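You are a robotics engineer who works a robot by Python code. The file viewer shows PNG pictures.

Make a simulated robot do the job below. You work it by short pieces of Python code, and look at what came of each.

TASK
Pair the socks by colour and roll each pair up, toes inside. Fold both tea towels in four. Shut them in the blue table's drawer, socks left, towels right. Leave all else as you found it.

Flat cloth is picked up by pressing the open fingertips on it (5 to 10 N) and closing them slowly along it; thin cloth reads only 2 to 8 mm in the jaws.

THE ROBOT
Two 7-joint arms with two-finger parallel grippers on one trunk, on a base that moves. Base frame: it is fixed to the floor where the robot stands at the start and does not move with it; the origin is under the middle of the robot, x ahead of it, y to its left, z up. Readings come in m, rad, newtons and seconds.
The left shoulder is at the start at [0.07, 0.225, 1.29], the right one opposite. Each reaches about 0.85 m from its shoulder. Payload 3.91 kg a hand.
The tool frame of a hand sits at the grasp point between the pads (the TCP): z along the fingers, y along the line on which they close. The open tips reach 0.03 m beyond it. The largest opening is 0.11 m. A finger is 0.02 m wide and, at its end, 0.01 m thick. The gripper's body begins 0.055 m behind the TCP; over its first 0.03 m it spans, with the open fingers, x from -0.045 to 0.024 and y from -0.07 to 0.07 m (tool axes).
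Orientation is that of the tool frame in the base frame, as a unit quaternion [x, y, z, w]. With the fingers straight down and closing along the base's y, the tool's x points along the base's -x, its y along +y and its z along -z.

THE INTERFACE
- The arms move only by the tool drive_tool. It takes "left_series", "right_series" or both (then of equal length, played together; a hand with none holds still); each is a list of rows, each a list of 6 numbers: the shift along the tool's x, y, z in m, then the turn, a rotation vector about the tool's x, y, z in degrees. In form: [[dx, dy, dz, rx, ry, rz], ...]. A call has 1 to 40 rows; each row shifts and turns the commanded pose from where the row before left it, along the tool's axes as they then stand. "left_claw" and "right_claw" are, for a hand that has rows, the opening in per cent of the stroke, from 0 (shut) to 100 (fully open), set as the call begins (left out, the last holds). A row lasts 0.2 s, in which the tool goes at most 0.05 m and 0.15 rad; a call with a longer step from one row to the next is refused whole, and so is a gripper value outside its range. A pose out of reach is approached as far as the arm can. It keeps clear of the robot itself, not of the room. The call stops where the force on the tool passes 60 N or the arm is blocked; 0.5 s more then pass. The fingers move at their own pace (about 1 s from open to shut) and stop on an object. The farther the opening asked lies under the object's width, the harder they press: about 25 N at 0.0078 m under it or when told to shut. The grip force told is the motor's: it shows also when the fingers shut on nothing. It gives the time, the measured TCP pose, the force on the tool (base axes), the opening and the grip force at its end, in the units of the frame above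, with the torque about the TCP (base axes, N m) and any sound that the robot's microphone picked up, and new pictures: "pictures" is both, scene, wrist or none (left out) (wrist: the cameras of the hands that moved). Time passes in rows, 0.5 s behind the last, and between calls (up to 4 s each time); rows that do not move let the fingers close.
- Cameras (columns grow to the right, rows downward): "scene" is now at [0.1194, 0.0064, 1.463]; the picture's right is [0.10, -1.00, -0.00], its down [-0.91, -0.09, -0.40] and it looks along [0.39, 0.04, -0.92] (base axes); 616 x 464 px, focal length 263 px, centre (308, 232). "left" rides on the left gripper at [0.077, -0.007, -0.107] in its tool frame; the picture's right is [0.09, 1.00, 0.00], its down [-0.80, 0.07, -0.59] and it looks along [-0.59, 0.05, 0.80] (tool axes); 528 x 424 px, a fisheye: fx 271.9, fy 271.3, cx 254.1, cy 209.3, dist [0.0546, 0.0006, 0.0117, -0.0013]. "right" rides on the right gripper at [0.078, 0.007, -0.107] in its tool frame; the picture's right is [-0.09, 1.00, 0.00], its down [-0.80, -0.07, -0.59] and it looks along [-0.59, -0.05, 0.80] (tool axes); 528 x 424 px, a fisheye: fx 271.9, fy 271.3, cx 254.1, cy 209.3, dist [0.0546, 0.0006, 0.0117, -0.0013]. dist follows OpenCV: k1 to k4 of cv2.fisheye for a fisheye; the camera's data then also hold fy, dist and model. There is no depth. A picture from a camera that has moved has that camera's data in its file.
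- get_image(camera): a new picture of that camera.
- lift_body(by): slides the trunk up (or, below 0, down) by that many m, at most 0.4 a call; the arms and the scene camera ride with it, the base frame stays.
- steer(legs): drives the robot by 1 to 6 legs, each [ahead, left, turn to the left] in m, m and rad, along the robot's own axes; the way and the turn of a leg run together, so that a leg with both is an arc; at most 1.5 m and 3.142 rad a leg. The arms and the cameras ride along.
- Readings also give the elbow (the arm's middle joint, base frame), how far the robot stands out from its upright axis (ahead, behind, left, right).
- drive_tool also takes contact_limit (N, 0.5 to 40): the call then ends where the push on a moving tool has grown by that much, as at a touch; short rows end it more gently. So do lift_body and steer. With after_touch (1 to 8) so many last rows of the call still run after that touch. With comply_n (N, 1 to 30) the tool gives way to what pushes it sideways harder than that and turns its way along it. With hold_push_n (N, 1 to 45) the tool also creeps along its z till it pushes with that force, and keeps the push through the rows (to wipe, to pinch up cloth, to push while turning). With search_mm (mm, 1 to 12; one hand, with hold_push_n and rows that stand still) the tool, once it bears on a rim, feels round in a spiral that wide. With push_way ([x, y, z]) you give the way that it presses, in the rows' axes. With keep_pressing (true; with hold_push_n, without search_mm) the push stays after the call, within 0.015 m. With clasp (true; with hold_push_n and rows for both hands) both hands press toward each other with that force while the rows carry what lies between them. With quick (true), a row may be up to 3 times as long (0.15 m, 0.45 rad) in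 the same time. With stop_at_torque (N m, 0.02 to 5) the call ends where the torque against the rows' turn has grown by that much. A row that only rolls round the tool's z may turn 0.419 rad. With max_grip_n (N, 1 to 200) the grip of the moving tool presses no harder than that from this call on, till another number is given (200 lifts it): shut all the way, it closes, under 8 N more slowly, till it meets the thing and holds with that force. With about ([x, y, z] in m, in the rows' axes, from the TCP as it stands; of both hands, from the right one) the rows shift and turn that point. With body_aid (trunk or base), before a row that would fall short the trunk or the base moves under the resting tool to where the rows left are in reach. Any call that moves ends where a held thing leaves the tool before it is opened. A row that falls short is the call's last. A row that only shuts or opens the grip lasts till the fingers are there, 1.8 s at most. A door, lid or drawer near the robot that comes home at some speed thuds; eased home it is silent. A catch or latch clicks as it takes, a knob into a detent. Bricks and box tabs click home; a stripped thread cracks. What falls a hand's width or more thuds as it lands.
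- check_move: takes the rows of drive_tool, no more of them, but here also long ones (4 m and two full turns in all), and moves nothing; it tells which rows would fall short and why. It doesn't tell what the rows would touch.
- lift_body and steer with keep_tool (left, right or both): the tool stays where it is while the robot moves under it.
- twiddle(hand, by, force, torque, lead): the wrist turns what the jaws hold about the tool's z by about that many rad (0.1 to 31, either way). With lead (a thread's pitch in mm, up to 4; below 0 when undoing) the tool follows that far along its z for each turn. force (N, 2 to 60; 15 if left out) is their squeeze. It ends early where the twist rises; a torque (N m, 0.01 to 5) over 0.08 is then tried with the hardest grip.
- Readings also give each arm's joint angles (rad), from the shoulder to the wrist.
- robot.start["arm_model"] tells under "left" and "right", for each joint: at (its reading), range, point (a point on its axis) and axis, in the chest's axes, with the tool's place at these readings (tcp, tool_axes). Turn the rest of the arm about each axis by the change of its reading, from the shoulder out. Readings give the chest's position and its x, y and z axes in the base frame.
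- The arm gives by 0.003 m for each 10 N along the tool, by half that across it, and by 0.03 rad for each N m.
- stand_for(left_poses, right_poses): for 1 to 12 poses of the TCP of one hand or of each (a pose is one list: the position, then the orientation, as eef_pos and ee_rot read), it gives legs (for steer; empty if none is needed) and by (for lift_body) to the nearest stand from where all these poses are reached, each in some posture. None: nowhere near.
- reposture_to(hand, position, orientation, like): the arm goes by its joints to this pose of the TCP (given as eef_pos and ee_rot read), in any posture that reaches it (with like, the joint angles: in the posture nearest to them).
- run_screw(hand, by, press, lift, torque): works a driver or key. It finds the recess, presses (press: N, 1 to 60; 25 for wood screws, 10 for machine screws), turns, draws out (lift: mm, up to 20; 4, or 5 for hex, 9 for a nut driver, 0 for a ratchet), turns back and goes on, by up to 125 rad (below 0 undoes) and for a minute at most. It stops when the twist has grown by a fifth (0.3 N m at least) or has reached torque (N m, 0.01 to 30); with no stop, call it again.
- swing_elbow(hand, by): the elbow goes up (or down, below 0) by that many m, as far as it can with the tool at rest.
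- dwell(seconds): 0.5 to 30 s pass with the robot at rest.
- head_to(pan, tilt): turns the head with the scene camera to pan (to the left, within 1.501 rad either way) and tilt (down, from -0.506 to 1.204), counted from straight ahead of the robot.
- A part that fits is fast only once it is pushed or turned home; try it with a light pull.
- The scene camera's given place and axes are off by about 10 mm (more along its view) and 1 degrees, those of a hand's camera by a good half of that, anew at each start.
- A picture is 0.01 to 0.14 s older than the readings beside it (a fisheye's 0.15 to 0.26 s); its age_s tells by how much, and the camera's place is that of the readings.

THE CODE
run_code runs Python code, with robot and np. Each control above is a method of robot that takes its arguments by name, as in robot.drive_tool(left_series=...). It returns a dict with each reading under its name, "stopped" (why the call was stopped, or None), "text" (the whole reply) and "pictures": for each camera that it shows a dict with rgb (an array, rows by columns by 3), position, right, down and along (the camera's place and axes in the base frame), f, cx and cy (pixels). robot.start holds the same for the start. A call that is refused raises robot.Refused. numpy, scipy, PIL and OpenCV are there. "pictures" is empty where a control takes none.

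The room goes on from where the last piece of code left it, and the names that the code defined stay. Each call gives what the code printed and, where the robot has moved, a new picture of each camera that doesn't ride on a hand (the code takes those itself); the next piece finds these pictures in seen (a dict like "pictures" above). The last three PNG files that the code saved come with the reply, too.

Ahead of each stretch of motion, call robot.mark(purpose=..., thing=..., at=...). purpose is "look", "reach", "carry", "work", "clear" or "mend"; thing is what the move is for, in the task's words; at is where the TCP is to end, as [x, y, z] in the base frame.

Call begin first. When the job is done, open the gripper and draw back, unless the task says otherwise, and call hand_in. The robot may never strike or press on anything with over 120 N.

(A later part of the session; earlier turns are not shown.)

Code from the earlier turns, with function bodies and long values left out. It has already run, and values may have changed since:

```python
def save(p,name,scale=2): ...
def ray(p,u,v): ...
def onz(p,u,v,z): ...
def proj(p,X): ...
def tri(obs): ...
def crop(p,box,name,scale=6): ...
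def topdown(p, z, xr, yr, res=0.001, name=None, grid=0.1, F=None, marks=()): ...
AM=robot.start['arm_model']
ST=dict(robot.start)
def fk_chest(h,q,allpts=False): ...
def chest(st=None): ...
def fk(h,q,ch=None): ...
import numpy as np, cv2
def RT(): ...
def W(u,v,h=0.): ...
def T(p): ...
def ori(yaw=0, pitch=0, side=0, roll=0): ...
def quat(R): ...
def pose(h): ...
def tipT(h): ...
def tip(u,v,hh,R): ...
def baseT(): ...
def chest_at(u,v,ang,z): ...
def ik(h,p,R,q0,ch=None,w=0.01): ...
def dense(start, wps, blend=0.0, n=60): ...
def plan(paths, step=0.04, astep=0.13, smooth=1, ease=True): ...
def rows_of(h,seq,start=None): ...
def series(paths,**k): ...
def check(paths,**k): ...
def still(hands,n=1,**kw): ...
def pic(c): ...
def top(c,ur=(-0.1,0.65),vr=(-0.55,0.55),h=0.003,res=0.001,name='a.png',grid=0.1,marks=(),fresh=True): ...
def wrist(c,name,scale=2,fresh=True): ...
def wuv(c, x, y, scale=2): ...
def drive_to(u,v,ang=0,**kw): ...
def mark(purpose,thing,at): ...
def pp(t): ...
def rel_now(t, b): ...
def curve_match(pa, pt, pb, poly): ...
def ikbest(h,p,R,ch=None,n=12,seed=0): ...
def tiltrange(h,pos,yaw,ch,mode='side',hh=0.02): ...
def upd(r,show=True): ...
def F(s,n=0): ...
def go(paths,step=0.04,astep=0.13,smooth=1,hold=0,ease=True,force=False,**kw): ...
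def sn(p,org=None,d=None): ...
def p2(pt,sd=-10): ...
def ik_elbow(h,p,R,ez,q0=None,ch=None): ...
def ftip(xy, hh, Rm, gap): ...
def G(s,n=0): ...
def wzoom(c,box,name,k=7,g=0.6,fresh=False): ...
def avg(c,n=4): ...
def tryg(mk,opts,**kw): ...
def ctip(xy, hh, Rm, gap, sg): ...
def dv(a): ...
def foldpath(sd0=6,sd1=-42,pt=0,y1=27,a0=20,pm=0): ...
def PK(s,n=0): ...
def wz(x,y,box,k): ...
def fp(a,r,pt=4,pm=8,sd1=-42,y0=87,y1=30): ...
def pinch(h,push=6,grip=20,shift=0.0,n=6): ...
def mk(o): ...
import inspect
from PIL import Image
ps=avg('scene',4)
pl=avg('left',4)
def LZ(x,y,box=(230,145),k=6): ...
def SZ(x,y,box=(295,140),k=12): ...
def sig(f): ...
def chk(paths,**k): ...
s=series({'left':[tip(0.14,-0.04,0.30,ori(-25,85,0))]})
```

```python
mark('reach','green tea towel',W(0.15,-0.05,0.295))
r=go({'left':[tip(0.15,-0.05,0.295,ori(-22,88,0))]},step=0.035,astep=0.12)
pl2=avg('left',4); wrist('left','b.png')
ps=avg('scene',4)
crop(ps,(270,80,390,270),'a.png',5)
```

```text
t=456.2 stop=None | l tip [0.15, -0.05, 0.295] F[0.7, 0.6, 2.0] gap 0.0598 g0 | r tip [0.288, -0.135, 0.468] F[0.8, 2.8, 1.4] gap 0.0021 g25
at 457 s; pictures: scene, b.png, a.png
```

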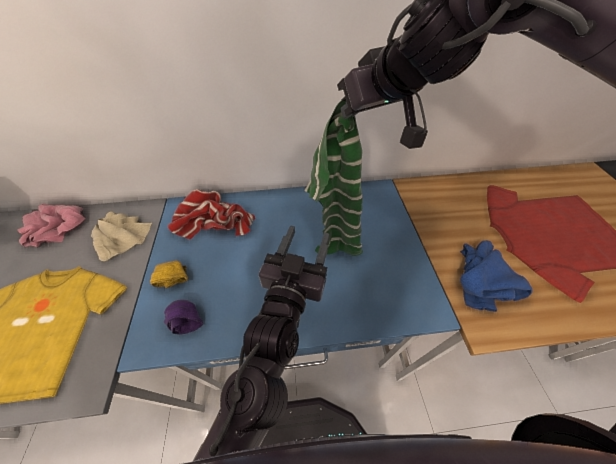

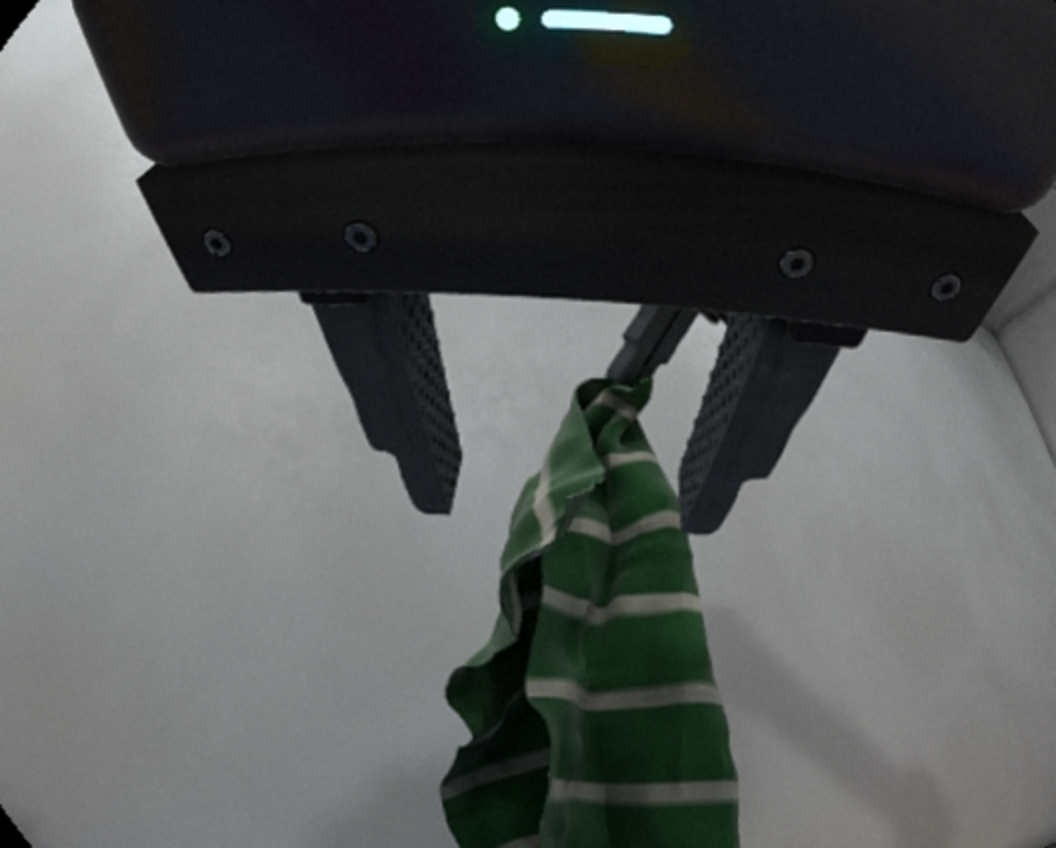

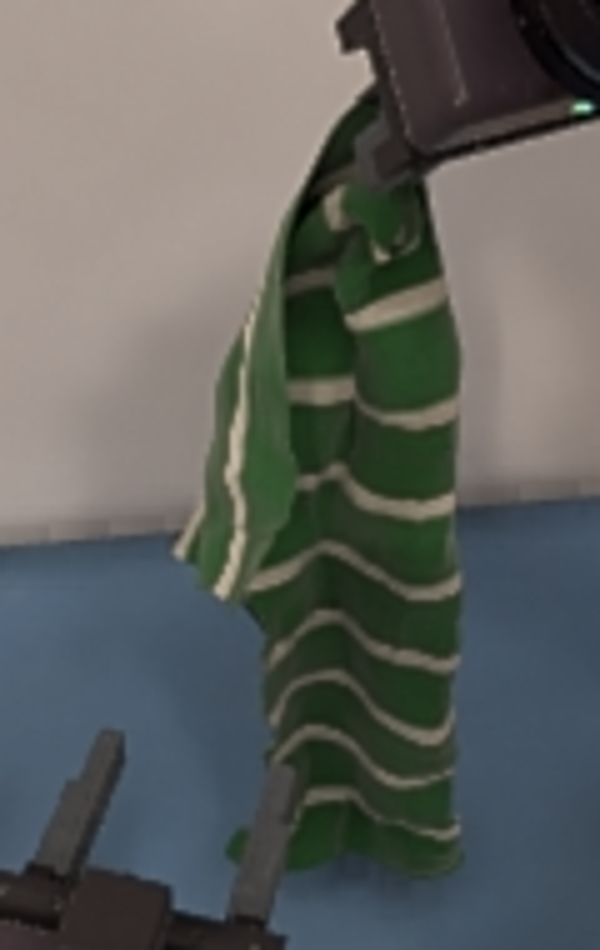

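```python
def tz(p,box,name,k=8,g=0.6,marks=()):
    from PIL import ImageDraw
    im=Image.fromarray(p['rgb'].astype(np.uint8)).rotate(180)
    a=np.array(im.crop(box).resize(((box[2]-box[0])*k,(box[3]-box[1])*k),Image.BICUBIC)).astype(float)
    im=Image.fromarray((255*(a/255)**g).astype(np.uint8)); d=ImageDraw.Draw(im)
    for i,m in enumerate(marks):
        u,v=proj(p,W(*m))[:2]; x=(527-u+0.5-box[0])*k; y=(423-v+0.5-box[1])*k
        d.ellipse((x-5,y-5,x+5,y+5),outline=(255,0,0),width=2); d.text((x+7,y),str(i),fill=(255,255,0))
    im.save(name)
pl2=avg('left',6)
tz(pl2,(230,180,345,330),'b.png',8,0.55,marks=[(0.2267,-0.0717,0.31),(0.257,-0.0766,0.2782),(0.2983,-0.0603,0.2649),(0.2447,-0.1047,0.3343)])
```

```text
at 457 s; pictures: b.png
```

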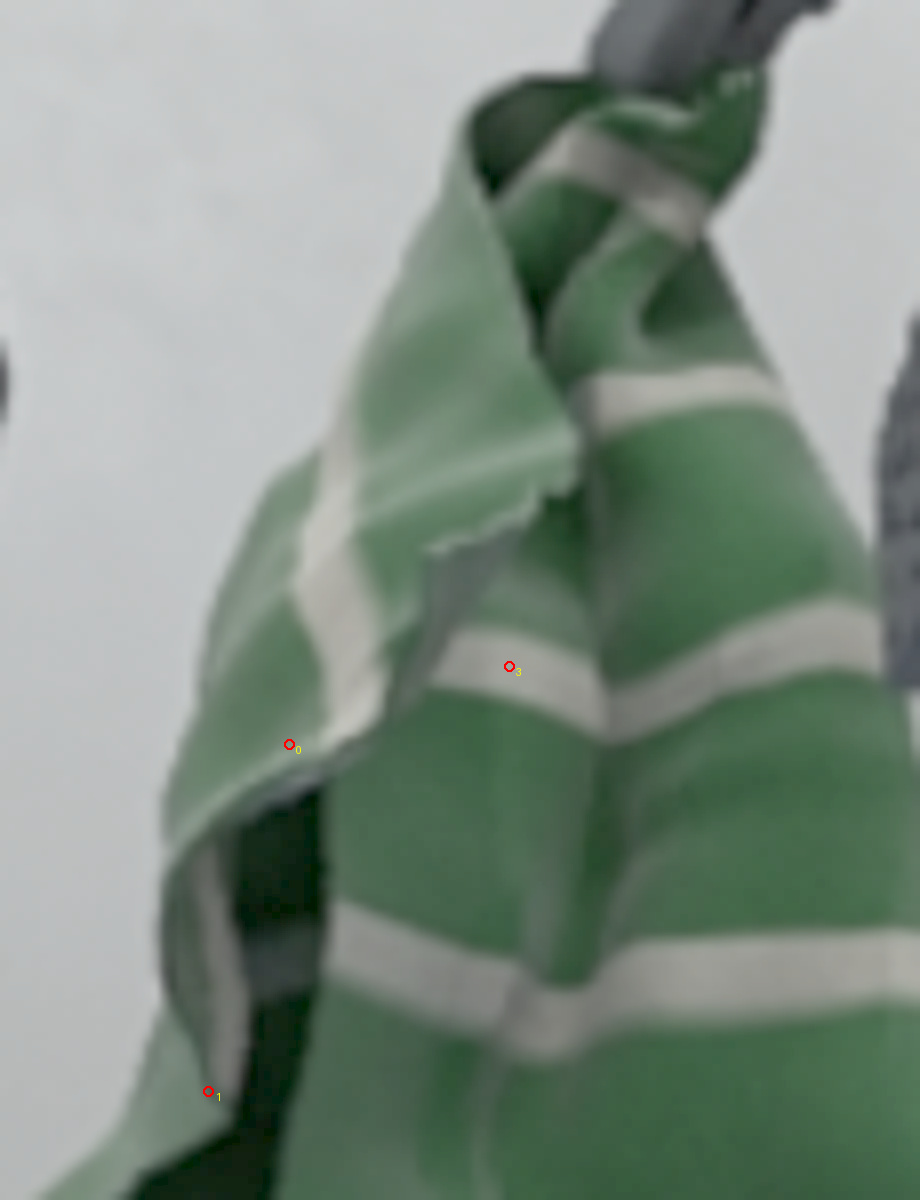

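```python
ps=avg('scene',6)
crop(ps,(295,140,345,215),'a.png',12)
B=(230,180)
for nm,a,b in [('corner',(430,550),(285,735)),('s1end',(350,735),(235,710)),('edge',(575,470),(405,500)),('edge2',(535,505),(365,570)),('s1kink',(325,560),(270,430)),('s1kink2',(325,560),(285,540))]:
    X,res=tri([(pl2,*LZ(*a,B,8)),(ps,*SZ(*b))]); print(nm,T(X),res)
X,res=tri([(pl2,*LZ(350,735,B,8)),(pl,*LZ(700,285))]);print('s1end LL',T(X),res)
X,res=tri([(pl2,*LZ(225,1105,B,8)),(pl,*LZ(560,510))]);print('s2end LL',T(X),res)
X,res=tri([(pl2,*LZ(325,560,B,8)),(pl,*LZ(590,165))]);print('s1kink LL',T(X),res)
for s in (0.14,0.16,0.18,0.2,0.22):
    u,v=LZ(430,550,B,8); d=ray(pl2,u,v); d=d/np.linalg.norm(d); X=np.array(pl2['position'])+s*d
    q=proj(ps,X); q2=proj(pl,X); print(s,T(X),[(q[0]+.5-295)*12,(q[1]+.5-140)*12],[(527-q2[0]+.5-230)*6,(423-q2[1]+.5-145)*6])
```

```text
corner [ 0.2046 -0.0773  0.3254] [array([0. , 0.1]), array([0., 0.])]
s1end [ 0.2238 -0.0742  0.3116] [array([3.5, 0.9]), array([1.4, 0.3])]
edge [ 0.2292 -0.1029  0.3547] [array([1.9, 0.5]), array([0.9, 0.3])]
edge2 [ 0.2231 -0.0953  0.3448] [array([1.9, 0.5]), array([0.8, 0.2])]
s1kink [ 0.2573 -0.0824  0.349 ] [array([1. , 0.3]), array([0.5, 0.1])]
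s1kink2 [ 0.2395 -0.0798  0.3397] [array([-2.1, -0.4]), array([-0.9, -0.2])]
s1end LL [ 0.2301 -0.0795  0.3145] [array([0.1, 0.4]), array([-0. , -0.3])]
s2end LL [ 0.2574 -0.0785  0.2778] [array([0.2, 0.8]), array([-0.1, -0.7])]
s1kink LL [ 0.2525 -0.0813  0.3478] [array([0.4, 1.4]), array([-0.1, -1.2])]
Traceback (most recent call last):
  File "code179", line 11, in <module>
    q=proj(ps,X); q2=proj(pl,X); print(s,T(X),[(q[0]+.5-295)*12,(q[1]+.5-140)*12],[(527-q2[0]+.5-230)*6,(423-q2[1]+.5-145)*6])
                                         ~^^^
ValueError: matmul: Input operand 1 has a mismatch in its core dimension 0, with gufunc signature (n?,k),(k,m?)->(n?,m?) (size 2 is different from 3)
at 457 s; pictures: a.png
```

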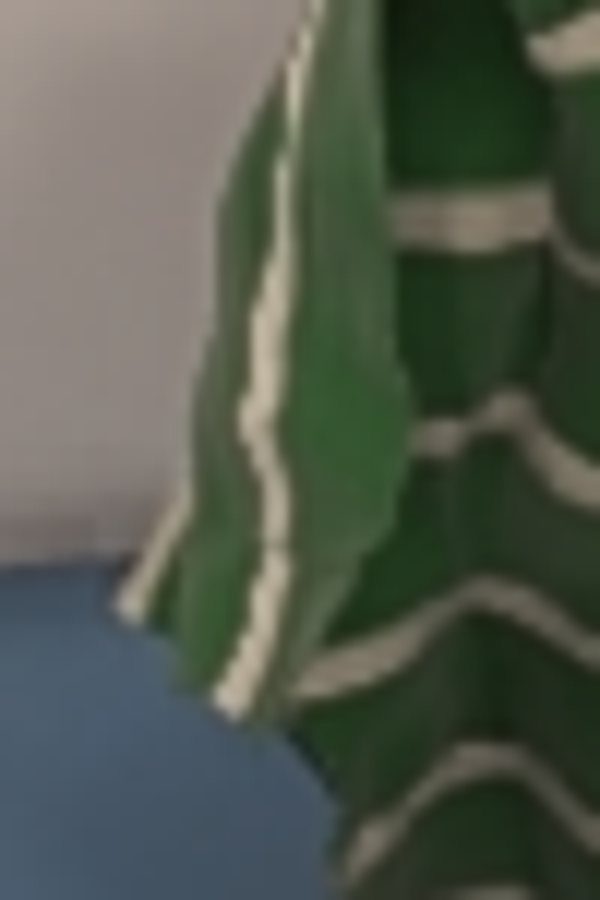

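```python
g=[tip(0.19,-0.07,0.335,ori(-14,70,0)),tip(0.231,-0.083,0.325,ori(-12,65,0))]
print(chk({'left':g}))
for yw,pt in [(-90,0),(-90,20),(-100,10)]:
  for u0 in (0.05,0.12):
    path=g+[tip(0.2,0.1,0.50,ori(-45,45,45)),tip(u0,0.17,0.53,ori(yw,pt,70)),tip(u0+0.28,0.17,0.28,ori(yw,pt,55)),tip(u0+0.12,0.17,0.1,ori(yw,pt,45)),tip(u0,0.17,0.02,ori(yw,pt,45))]
    print(yw,pt,u0,chk({'left':path},step=0.05,astep=0.15))
```

```text
every row is in reach
-90 0 0.05 left hand would fall short: row 7, 9, 10, 11, 12, 13, 14, 15, 16, 29, 30, 31, 32 (row 7: the arm would meet the robot's body; short by 0.037 m and 0.087 rad; another posture of the arm reaches the last pose; with body_aid the robot looks for a place from which the rows are in reach)
-90 0 0.12 left hand would fall short: row 7, 9, 10, 11, 12, 13, 14, 15, 16, 29, 30, 31, 32 (row 7: the arm would meet the robot's body; short by 0.037 m and 0.087 rad; another posture of the arm reaches the last pose; with body_aid the robot looks for a place from which the rows are in reach)
-90 20 0.05 left hand would fall short: row 7, 9, 10, 11, 12, 13, 14 (row 7: the arm would meet the robot's body; short by 0.035 m and 0.087 rad; another posture of the arm reaches the last pose; with body_aid the robot looks for a place from which the rows are in reach)
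-90 20 0.12 left hand would fall short: row 7, 9, 10, 11, 12, 13 (row 7: the arm would meet the robot's body; short by 0.035 m and 0.087 rad; another posture of the arm reaches the last pose; with body_aid the robot looks for a place from which the rows are in reach)
-100 10 0.05 left hand would fall short: row 7, 9, 10, 11, 12, 13, 14, 15, 16, 31, 32 (row 7: the arm would meet the robot's body; short by 0.035 m and 0.07 rad; another posture of the arm reaches the last pose; with body_aid the robot looks for a place from which the rows are in reach)
-100 10 0.12 left hand would fall short: row 7, 9, 10, 11, 12, 13, 14, 15, 32 (row 7: the arm would meet the robot's body; short by 0.035 m and 0.07 rad; another posture of the arm reaches the last pose; with body_aid the robot looks for a place from which the rows are in reach)
at 457 s; pictures: scene
```

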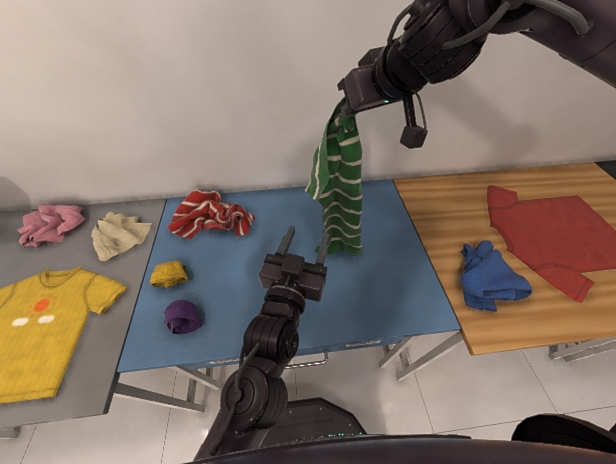

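```python
mark('reach','green tea towel',W(0.231,-0.083,0.325))
r=go({'left':g},step=0.03,astep=0.12,left_claw=45)
pl3=avg('left',4); tz(pl3,(180,130,400,330),'b.png',5,0.55)
ps=avg('scene',4)
crop(ps,(270,130,370,250),'a.png',8)
```

```text
t=459.4 stop=None | l tip [0.231, -0.083, 0.325] F[0.1, 1.8, 0.9] gap 0.0497 g0 | r tip [0.288, -0.134, 0.468] F[-0.1, 2.2, 1.7] gap 0.0021 g25
at 460 s; pictures: scene, b.png, a.png
```

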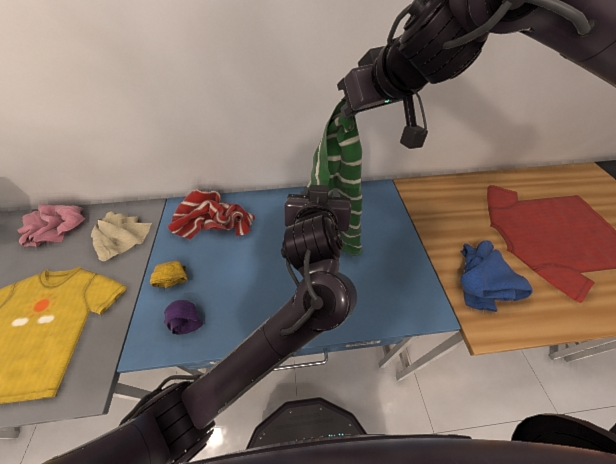

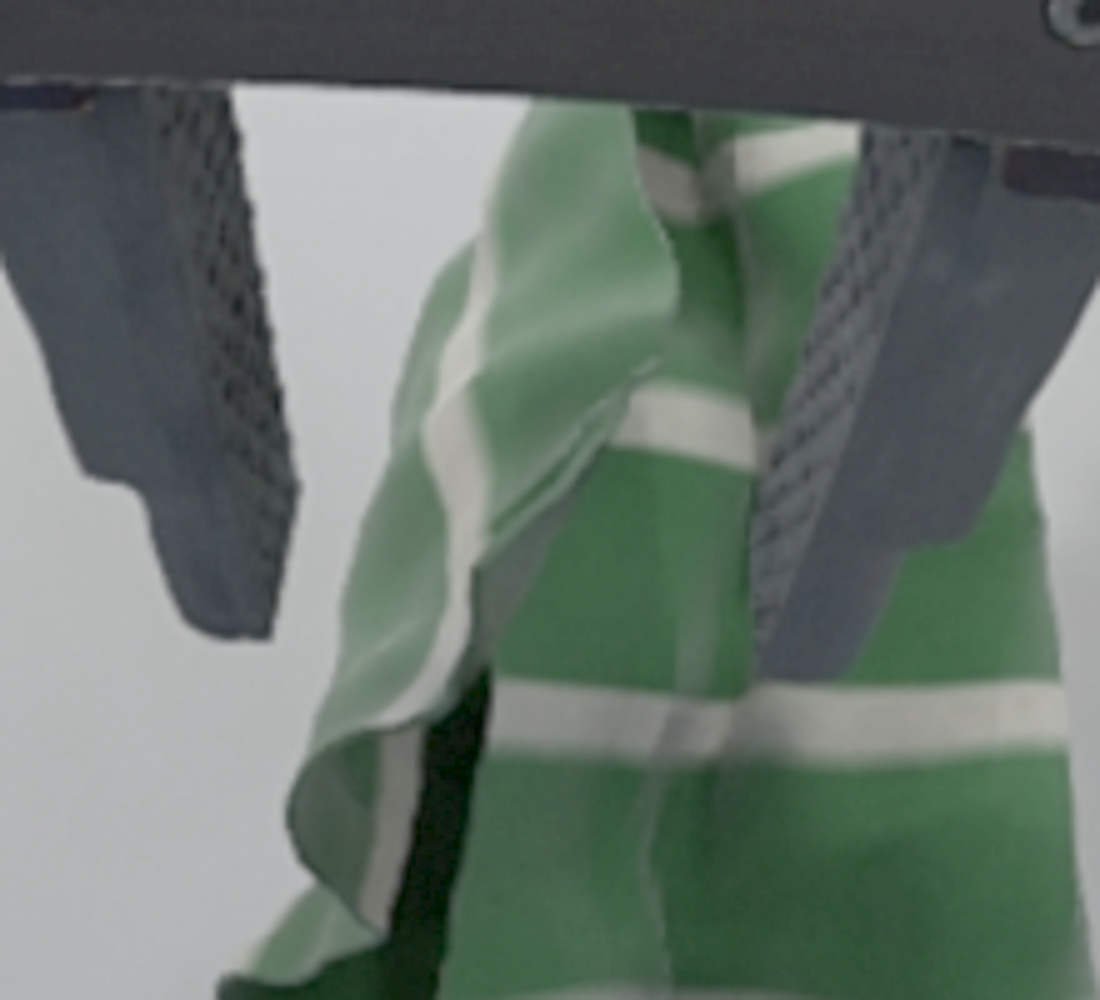

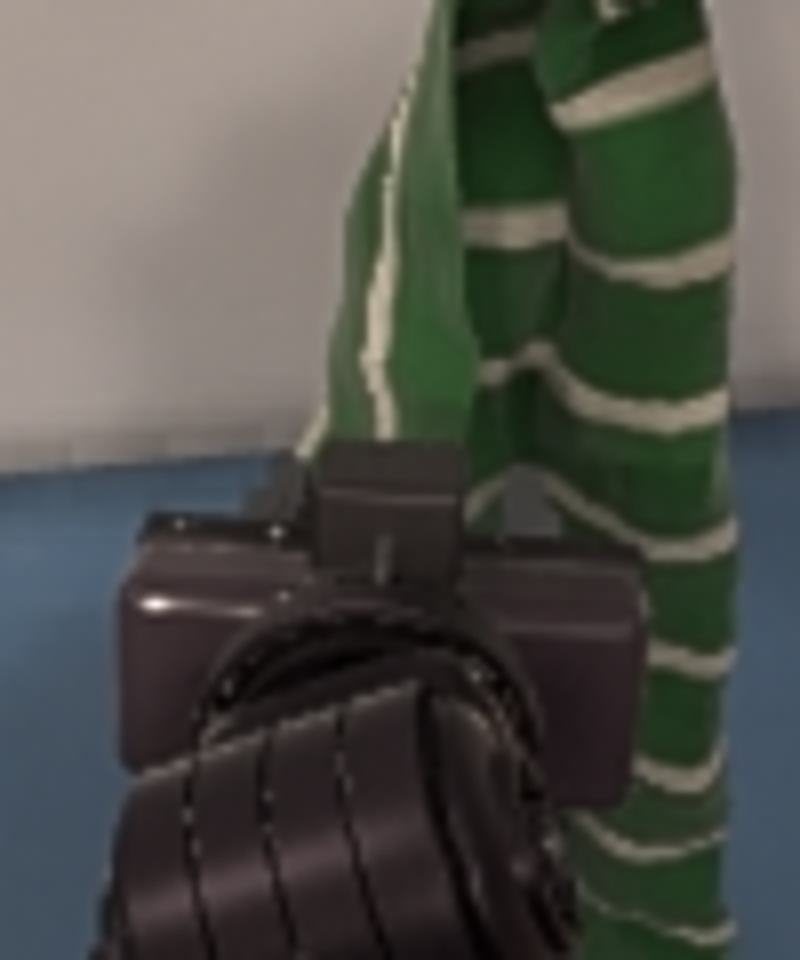

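```python
p0,R0=pose('left')
for nm,a,b in [('corner',(480,570),(430,550)),('s1end',(405,718),(350,735)),('s2end',(375,930),(225,1105)),('kink',(445,430),(325,560))]:
    X,res=tri([(pl3,*LZ(*a,(180,130),5)),(pl2,*LZ(*b,B,8))]); print(nm,T(X),R0.T@(X-p0),res)
```

```text
corner [ 0.2072 -0.0796  0.3264] [ 0.0092 -0.0016  0.0079] [array([2.3, 1.3]), array([-1.3, -0.8])]
s1end [ 0.2214 -0.0765  0.3105] [0.018  0.0044 0.0266] [array([-0.1, -0.1]), array([0.1, 0.1])]
s2end [ 0.2662 -0.0811  0.2792] [0.0275 0.0093 0.0803] [array([-0.6, -0.3]), array([0.4, 0.3])]
kink [ 0.2576 -0.0835  0.3492] [-0.0326  0.0052  0.0437] [array([-0.2, -0.1]), array([0.1, 0.1])]
at 460 s; pictures: none, as the robot has not moved
```

```python
r=robot.drive_tool(left_series=[[0.001,0,0.004,0,0,0]]+[[0]*6]*4,left_claw=0,max_grip_n=22); upd(r)
pl4=avg('left',3); tz(pl4,(180,130,400,330),'b.png',4,0.55)
```

```text
t=461.0 stop=None | l tip [0.234, -0.085, 0.322] F[1.0, 2.6, 0.9] gap 0.0148 g0 | r tip [0.288, -0.135, 0.468] F[1.7, 1.8, 2.6] gap 0.0021 g26
    {'left_mean force': [-0.21, 3.01, 0.84], 'right_mean force': [0.93, 2.34, 2.68]}
at 462 s; pictures: scene, b.png
```

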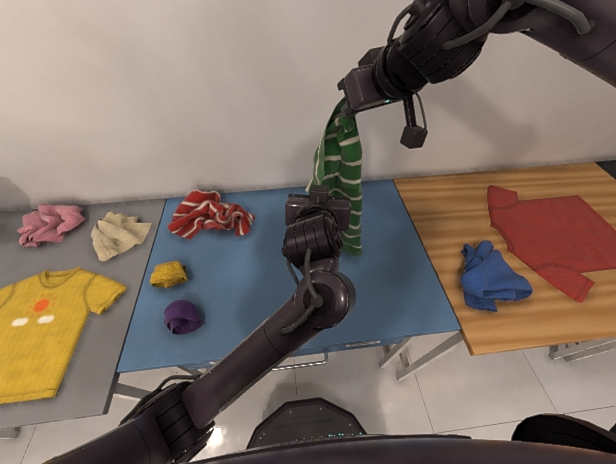

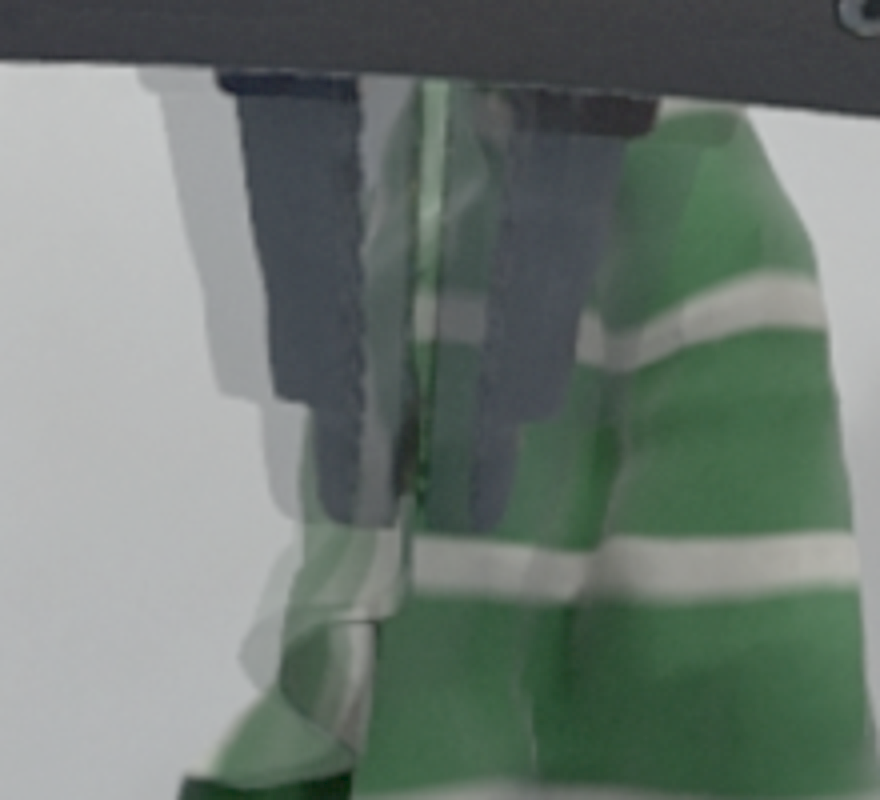

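```python
pl4=avg('left',3); tz(pl4,(180,130,400,330),'b.png',4,0.55)
def mir(t):
    p,R=t; 
    return None
def RR(yw,pt,sd,h): return ori(yw,pt,sd) if h=='left' else ori(-yw,pt,-sd)
step1={'left':[tip(0.24,-0.02,0.37,ori(-35,50,25)),tip(0.26,0.05,0.50,ori(-80,20,60))],
       'right':[tip(0.28,-0.125,0.44,ori(20,50,0)),tip(0.26,-0.08,0.37,ori(22,62,0))]}
print(chk(step1))
for bu,dz in [(-0.42,0),(-0.46,0),(-0.42,0.1),(-0.46,0.1)]:
  for yw,pt in [(-90,15)]:
    du=-0.3176-bu; u0=0.08
    def PP(h):
        sg=1 if h=='left' else -1
        return [tip(u0+du,sg*0.17,0.53-dz,RR(yw,pt,70,h)),tip(u0+du+0.28,sg*0.17,0.28-dz,RR(yw,pt,60,h)),tip(u0+du+0.14,sg*0.17,0.12-dz,RR(yw,pt,50,h)),tip(u0+du,sg*0.17,0.02-dz,RR(yw,pt,45,h))]
    path={h:step1[h]+PP(h) for h in step1}
    print(bu,dz,yw,pt,chk(path,step=0.05,astep=0.15))
```

```text
left hand would fall short: row 7, 8, 9, 10 (row 7: the arm would meet the robot's body; short by 0.023 m and 0.122 rad; another posture of the arm reaches the last pose; with body_aid the robot looks for a place from which the rows are in reach)
-0.42 0 -90 15 left hand would fall short: row 6, 7, 8, 9, 10, 11, 12, 13, 14, 15 (row 6: the arm would meet the robot's body; short by 0.017 m and 0.087 rad; another posture of the arm reaches the last pose; with body_aid the robot looks for a place from which the rows are in reach)
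right hand would fall short: row 32 (row 32: the arm would meet the other arm; short by 0.027 m and 0.017 rad; another posture of the arm reaches the last pose; with body_aid the robot looks for a place from which the rows are in reach)
-0.46 0 -90 15 left hand would fall short: row 6, 7, 8, 9 (row 6: the arm would meet the robot's body; short by 0.017 m and 0.087 rad; another posture of the arm reaches the last pose; with body_aid the robot looks for a place from which the rows are in reach)
-0.42 0.1 -90 15 left hand would fall short: row 6, 7, 8, 9 (row 6: the arm would meet the robot's body; short by 0.017 m and 0.087 rad; another posture of the arm reaches the last pose; with body_aid the robot looks for a place from which the rows are in reach)
right hand would fall short: row 16 (row 16: joint 4 at its end (1 is at the shoulder); short by 0.006 m and 0.087 rad; another posture of the arm reaches the last pose; with body_aid the robot looks for a place from which the rows are in reach)
-0.46 0.1 -90 15 left hand would fall short: row 6, 7, 8, 9 (row 6: the arm would meet the robot's body; short by 0.017 m and 0.087 rad; another posture of the arm reaches the last pose; with body_aid the robot looks for a place from which the rows are in reach)
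at 462 s; pictures: scene, b.png
```

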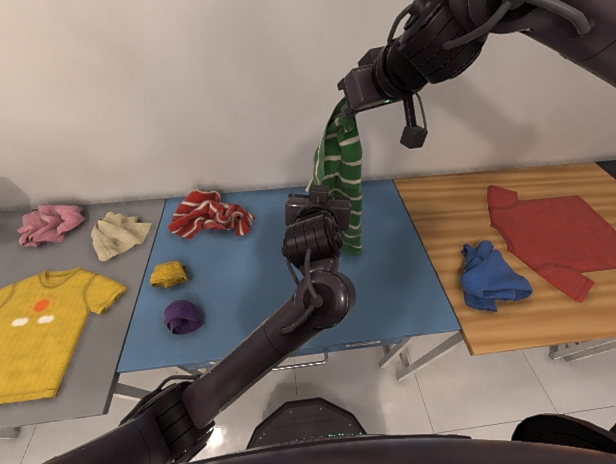

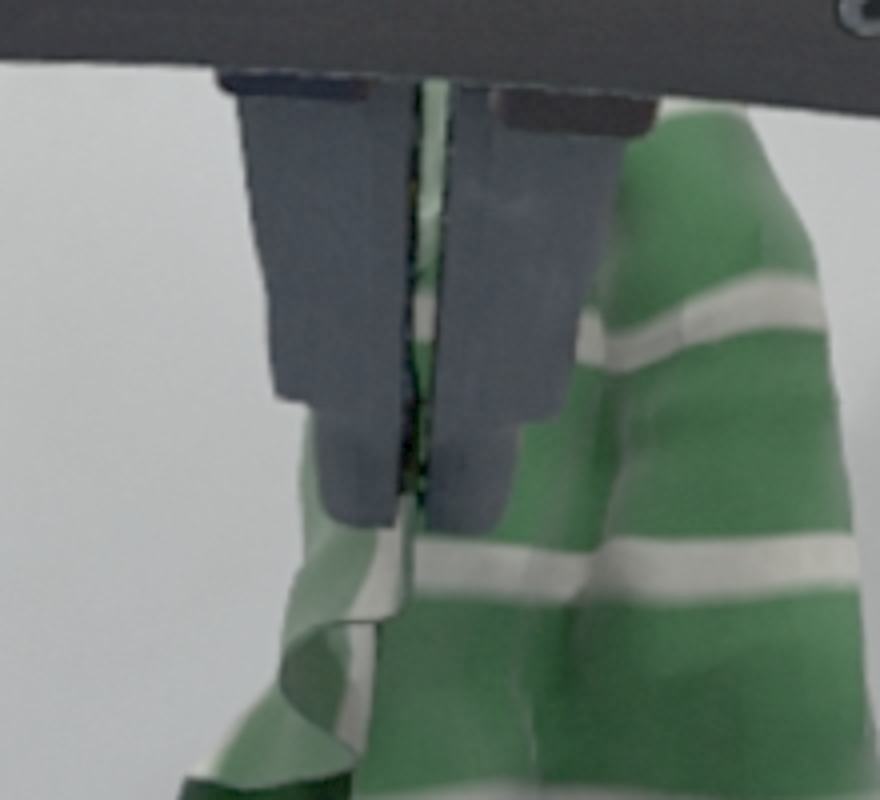

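```python
print(ST['left_joint angles'],T(ST['left_elbow']))
for nm,L in [('a',[tip(0.25,-0.01,0.37,ori(-25,60,15)),tip(0.28,0.06,0.50,ori(-60,45,45))]),
             ('b',[tip(0.25,-0.01,0.37,ori(-25,60,15)),tip(0.30,0.06,0.50,ori(-90,20,70))]),
             ('c',[tip(0.25,0.0,0.37,ori(-20,65,0)),tip(0.28,0.06,0.50,ori(-30,70,0))]),
             ('d',[tip(0.27,0.0,0.37,ori(-30,60,20)),tip(0.32,0.1,0.50,ori(-90,20,75))]),
             ]:
    print(nm,np.round(L[-1][1][:,2],2),np.round([T(L[-1][0]+L[-1][1][:,i])-T(L[-1][0]) for i in range(3)],2).tolist(),chk({'left':L}))
```

```text
[0.309, -0.101, -1.025, 1.862, 1.122, -0.915, -0.414] [-0.1457  0.1795  0.259 ]
a [ 0.83  0.24 -0.5 ] [[-0.35, 0.61, -0.71], [0.36, 0.79, 0.5], [0.86, -0.08, -0.5]] left hand would fall short: row 7, 8 (row 7: the arm would meet the robot's body; short by 0.01 m and 0.035 rad; another posture of the arm reaches the last pose; with body_aid the robot looks for a place from which the rows are in reach)
b [ 0.92  0.23 -0.32] [[-0.0, 0.94, -0.34], [0.34, 0.32, 0.88], [0.94, -0.12, -0.32]] every row is in reach
c [ 0.93 -0.15 -0.34] [[-0.3, 0.17, -0.94], [0.5, 0.87, 0.0], [0.81, -0.47, -0.34]] every row is in reach
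d [ 0.93  0.27 -0.24] [[-0.0, 0.94, -0.34], [0.26, 0.33, 0.91], [0.97, -0.09, -0.24]] every row is in reach
at 462 s; pictures: scene
```

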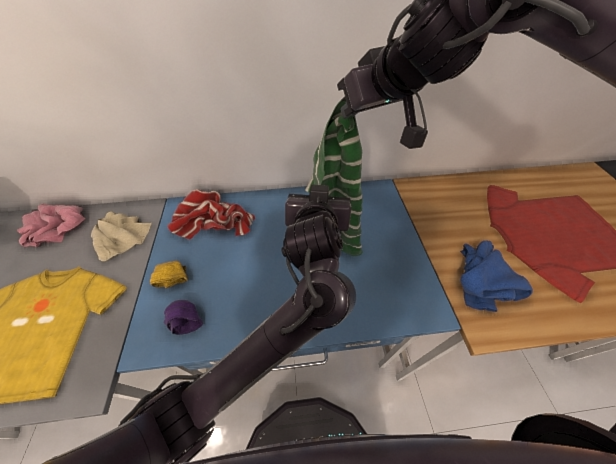

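```python
step1={'left':[tip(0.25,-0.01,0.37,ori(-25,60,15)),tip(0.30,0.07,0.52,ori(-90,15,70))],
       'right':[tip(0.28,-0.12,0.45,ori(20,50,0)),tip(0.28,-0.05,0.37,ori(22,62,0))]}
print(chk(step1))
mark('work','green tea towel',W(0.30,0.07,0.52))
r=go(step1,step=0.035,astep=0.12)
ps=avg('scene',3)
crop(ps,(220,40,420,290),'a.png',4); wrist('right','b.png')
```

```text
every row is in reach
t=466.5 stop=None | l tip [0.3, 0.071, 0.52] F[1.4, -0.3, 1.2] gap 0.0018 g25 | r tip [0.28, -0.049, 0.371] F[0.9, 3.7, 3.6] gap 0.0021 g25
at 469 s; pictures: scene, a.png, b.png
```

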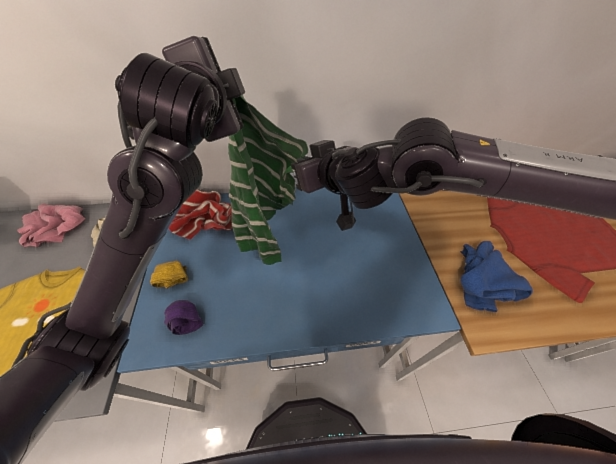

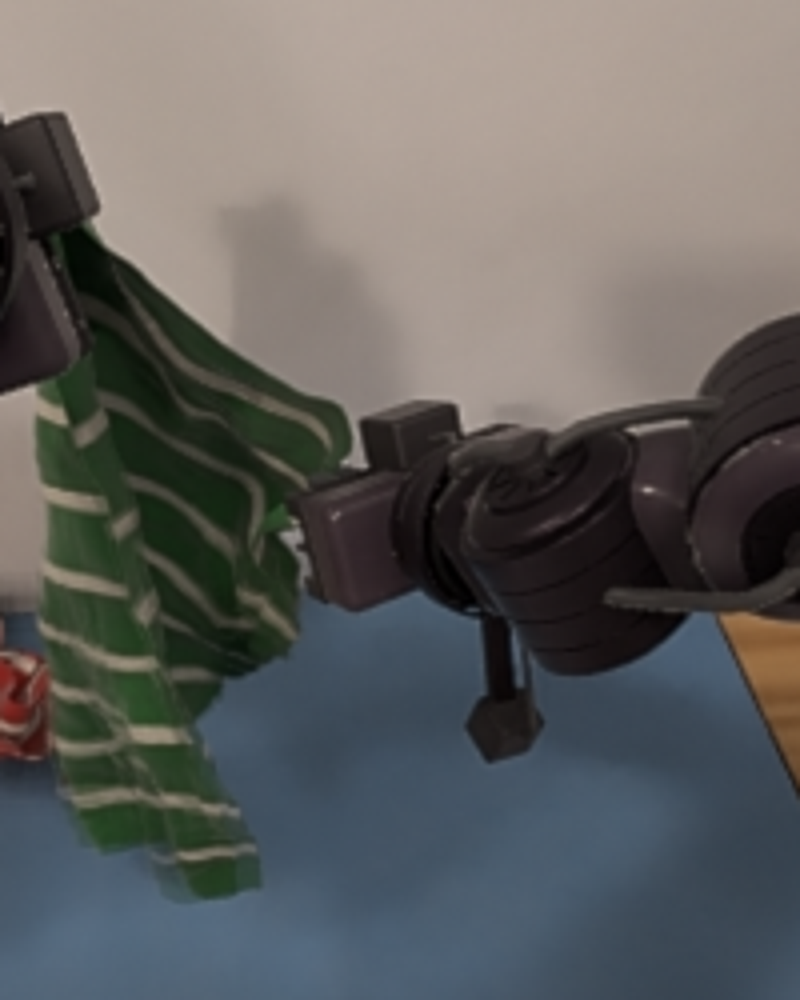

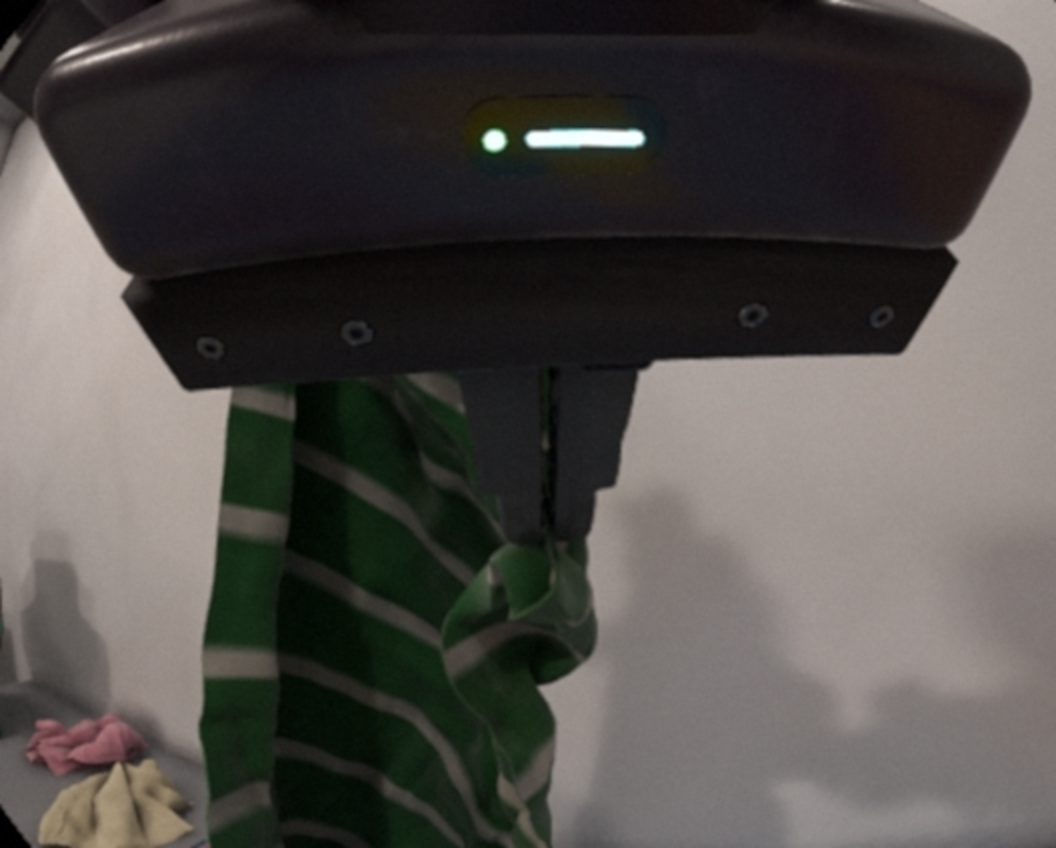

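```python
mark('reach','green tea towel',W(0.19,-0.10,0.27))
path={'right':[tip(0.275,-0.052,0.365,ori(22,62,0)),tip(0.27,-0.054,0.36,ori(22,62,0)),tip(0.26,-0.06,0.355,ori(22,64,0)),tip(0.19,-0.10,0.27,ori(30,85,0))]}
print(chk(path))
r=go(path,step=0.025,astep=0.1,right_claw=50)
robot.dwell(seconds=1.0)
ps=avg('scene',3)
crop(ps,(200,60,360,290),'a.png',5); pr=avg('right',3); wrist('right','b.png'); wrist('left','c.png')
```

```text
every row is in reach
t=472.2 stop=None | l tip [0.3, 0.071, 0.52] F[1.2, -0.0, 2.3] gap 0.0018 g25 | r tip [0.189, -0.099, 0.27] F[0.4, 2.5, 2.6] gap 0.0546 g0
at 475 s; pictures: scene, a.png, b.png, c.png
```

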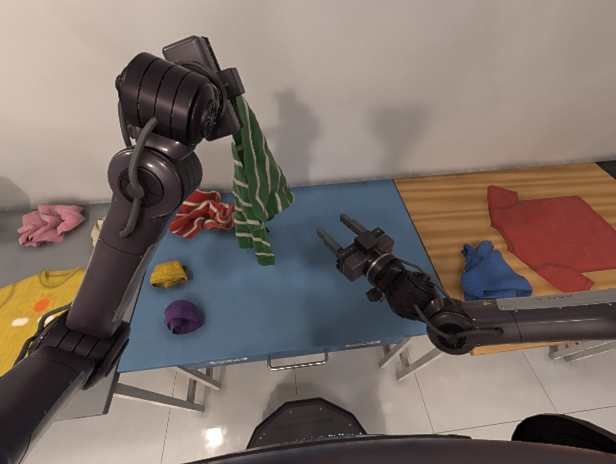

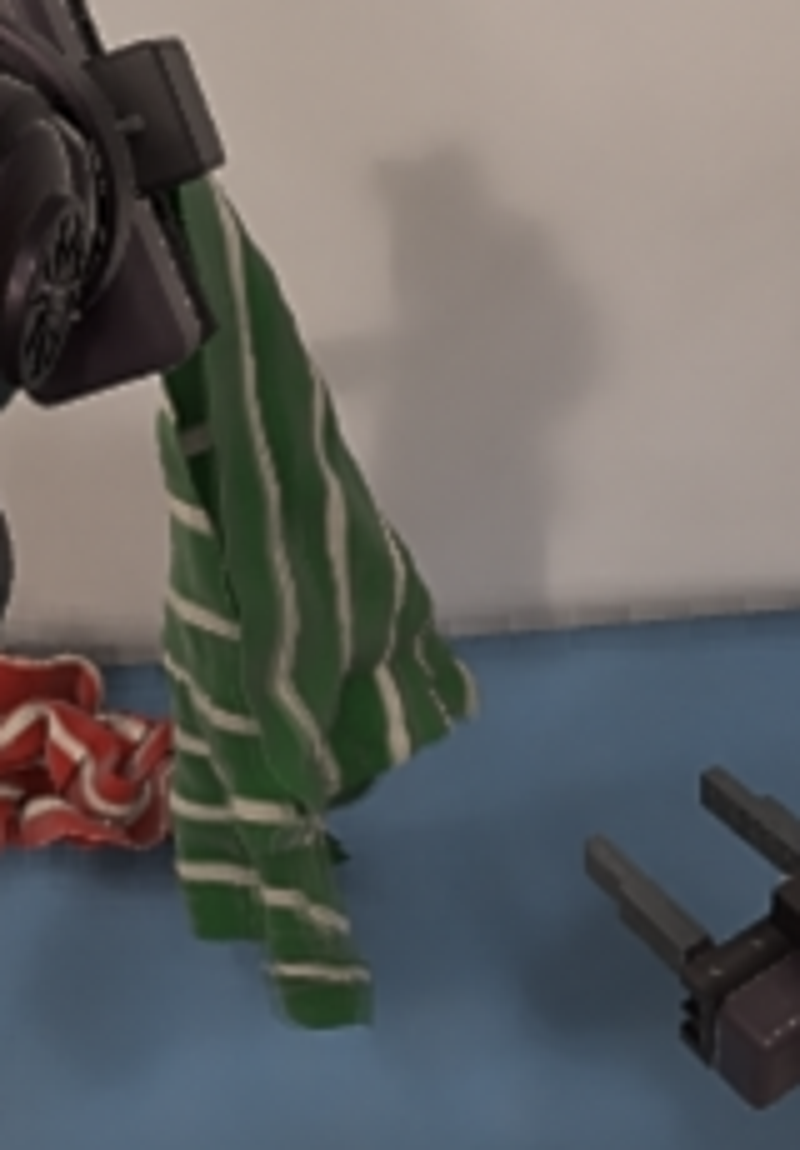

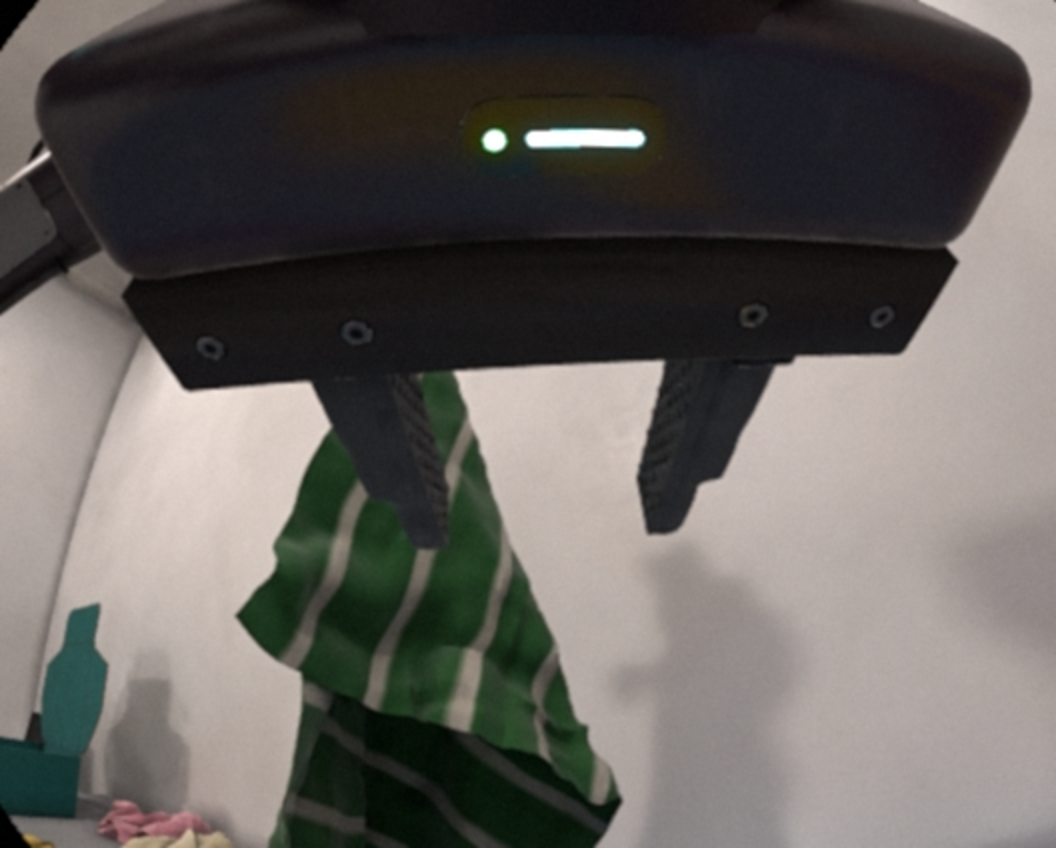

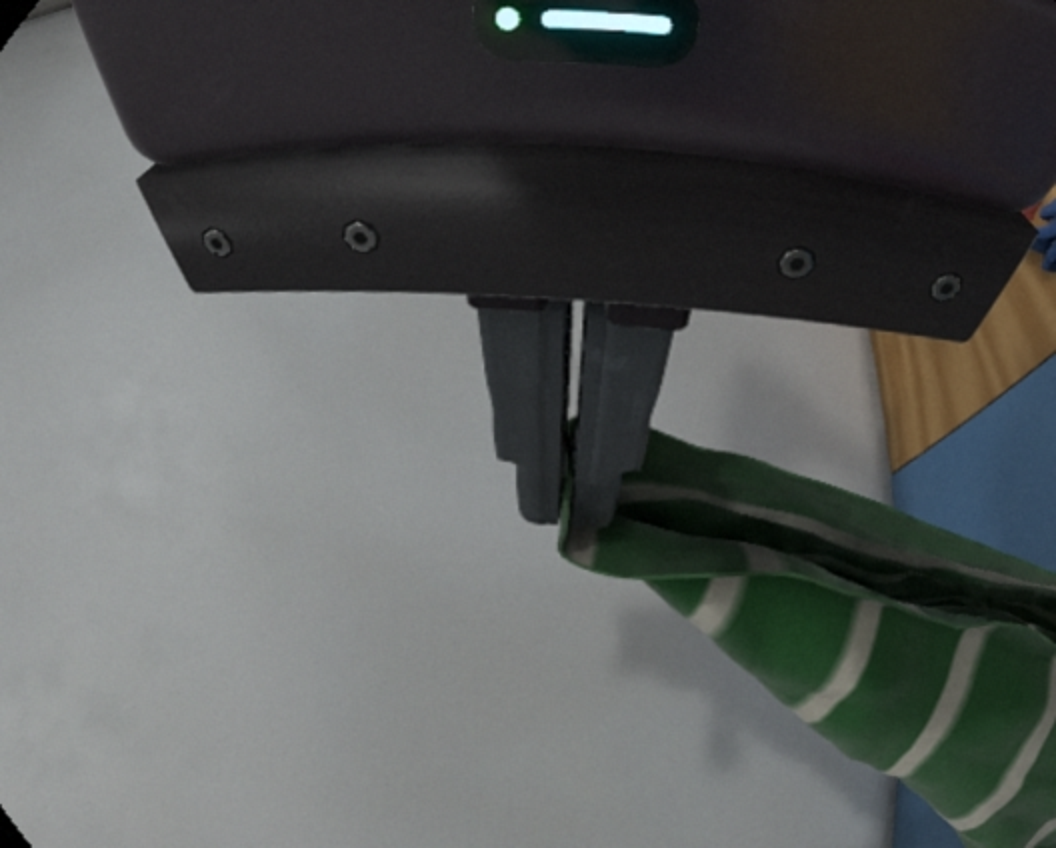

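```python
ps=avg('scene',5); pr=avg('right',5)
crop(ps,(230,170,305,245),'a.png',12)
tz(pr,(100,230,330,424),'b.png',5,0.7)
```

```text
at 475 s; pictures: a.png, b.png
```

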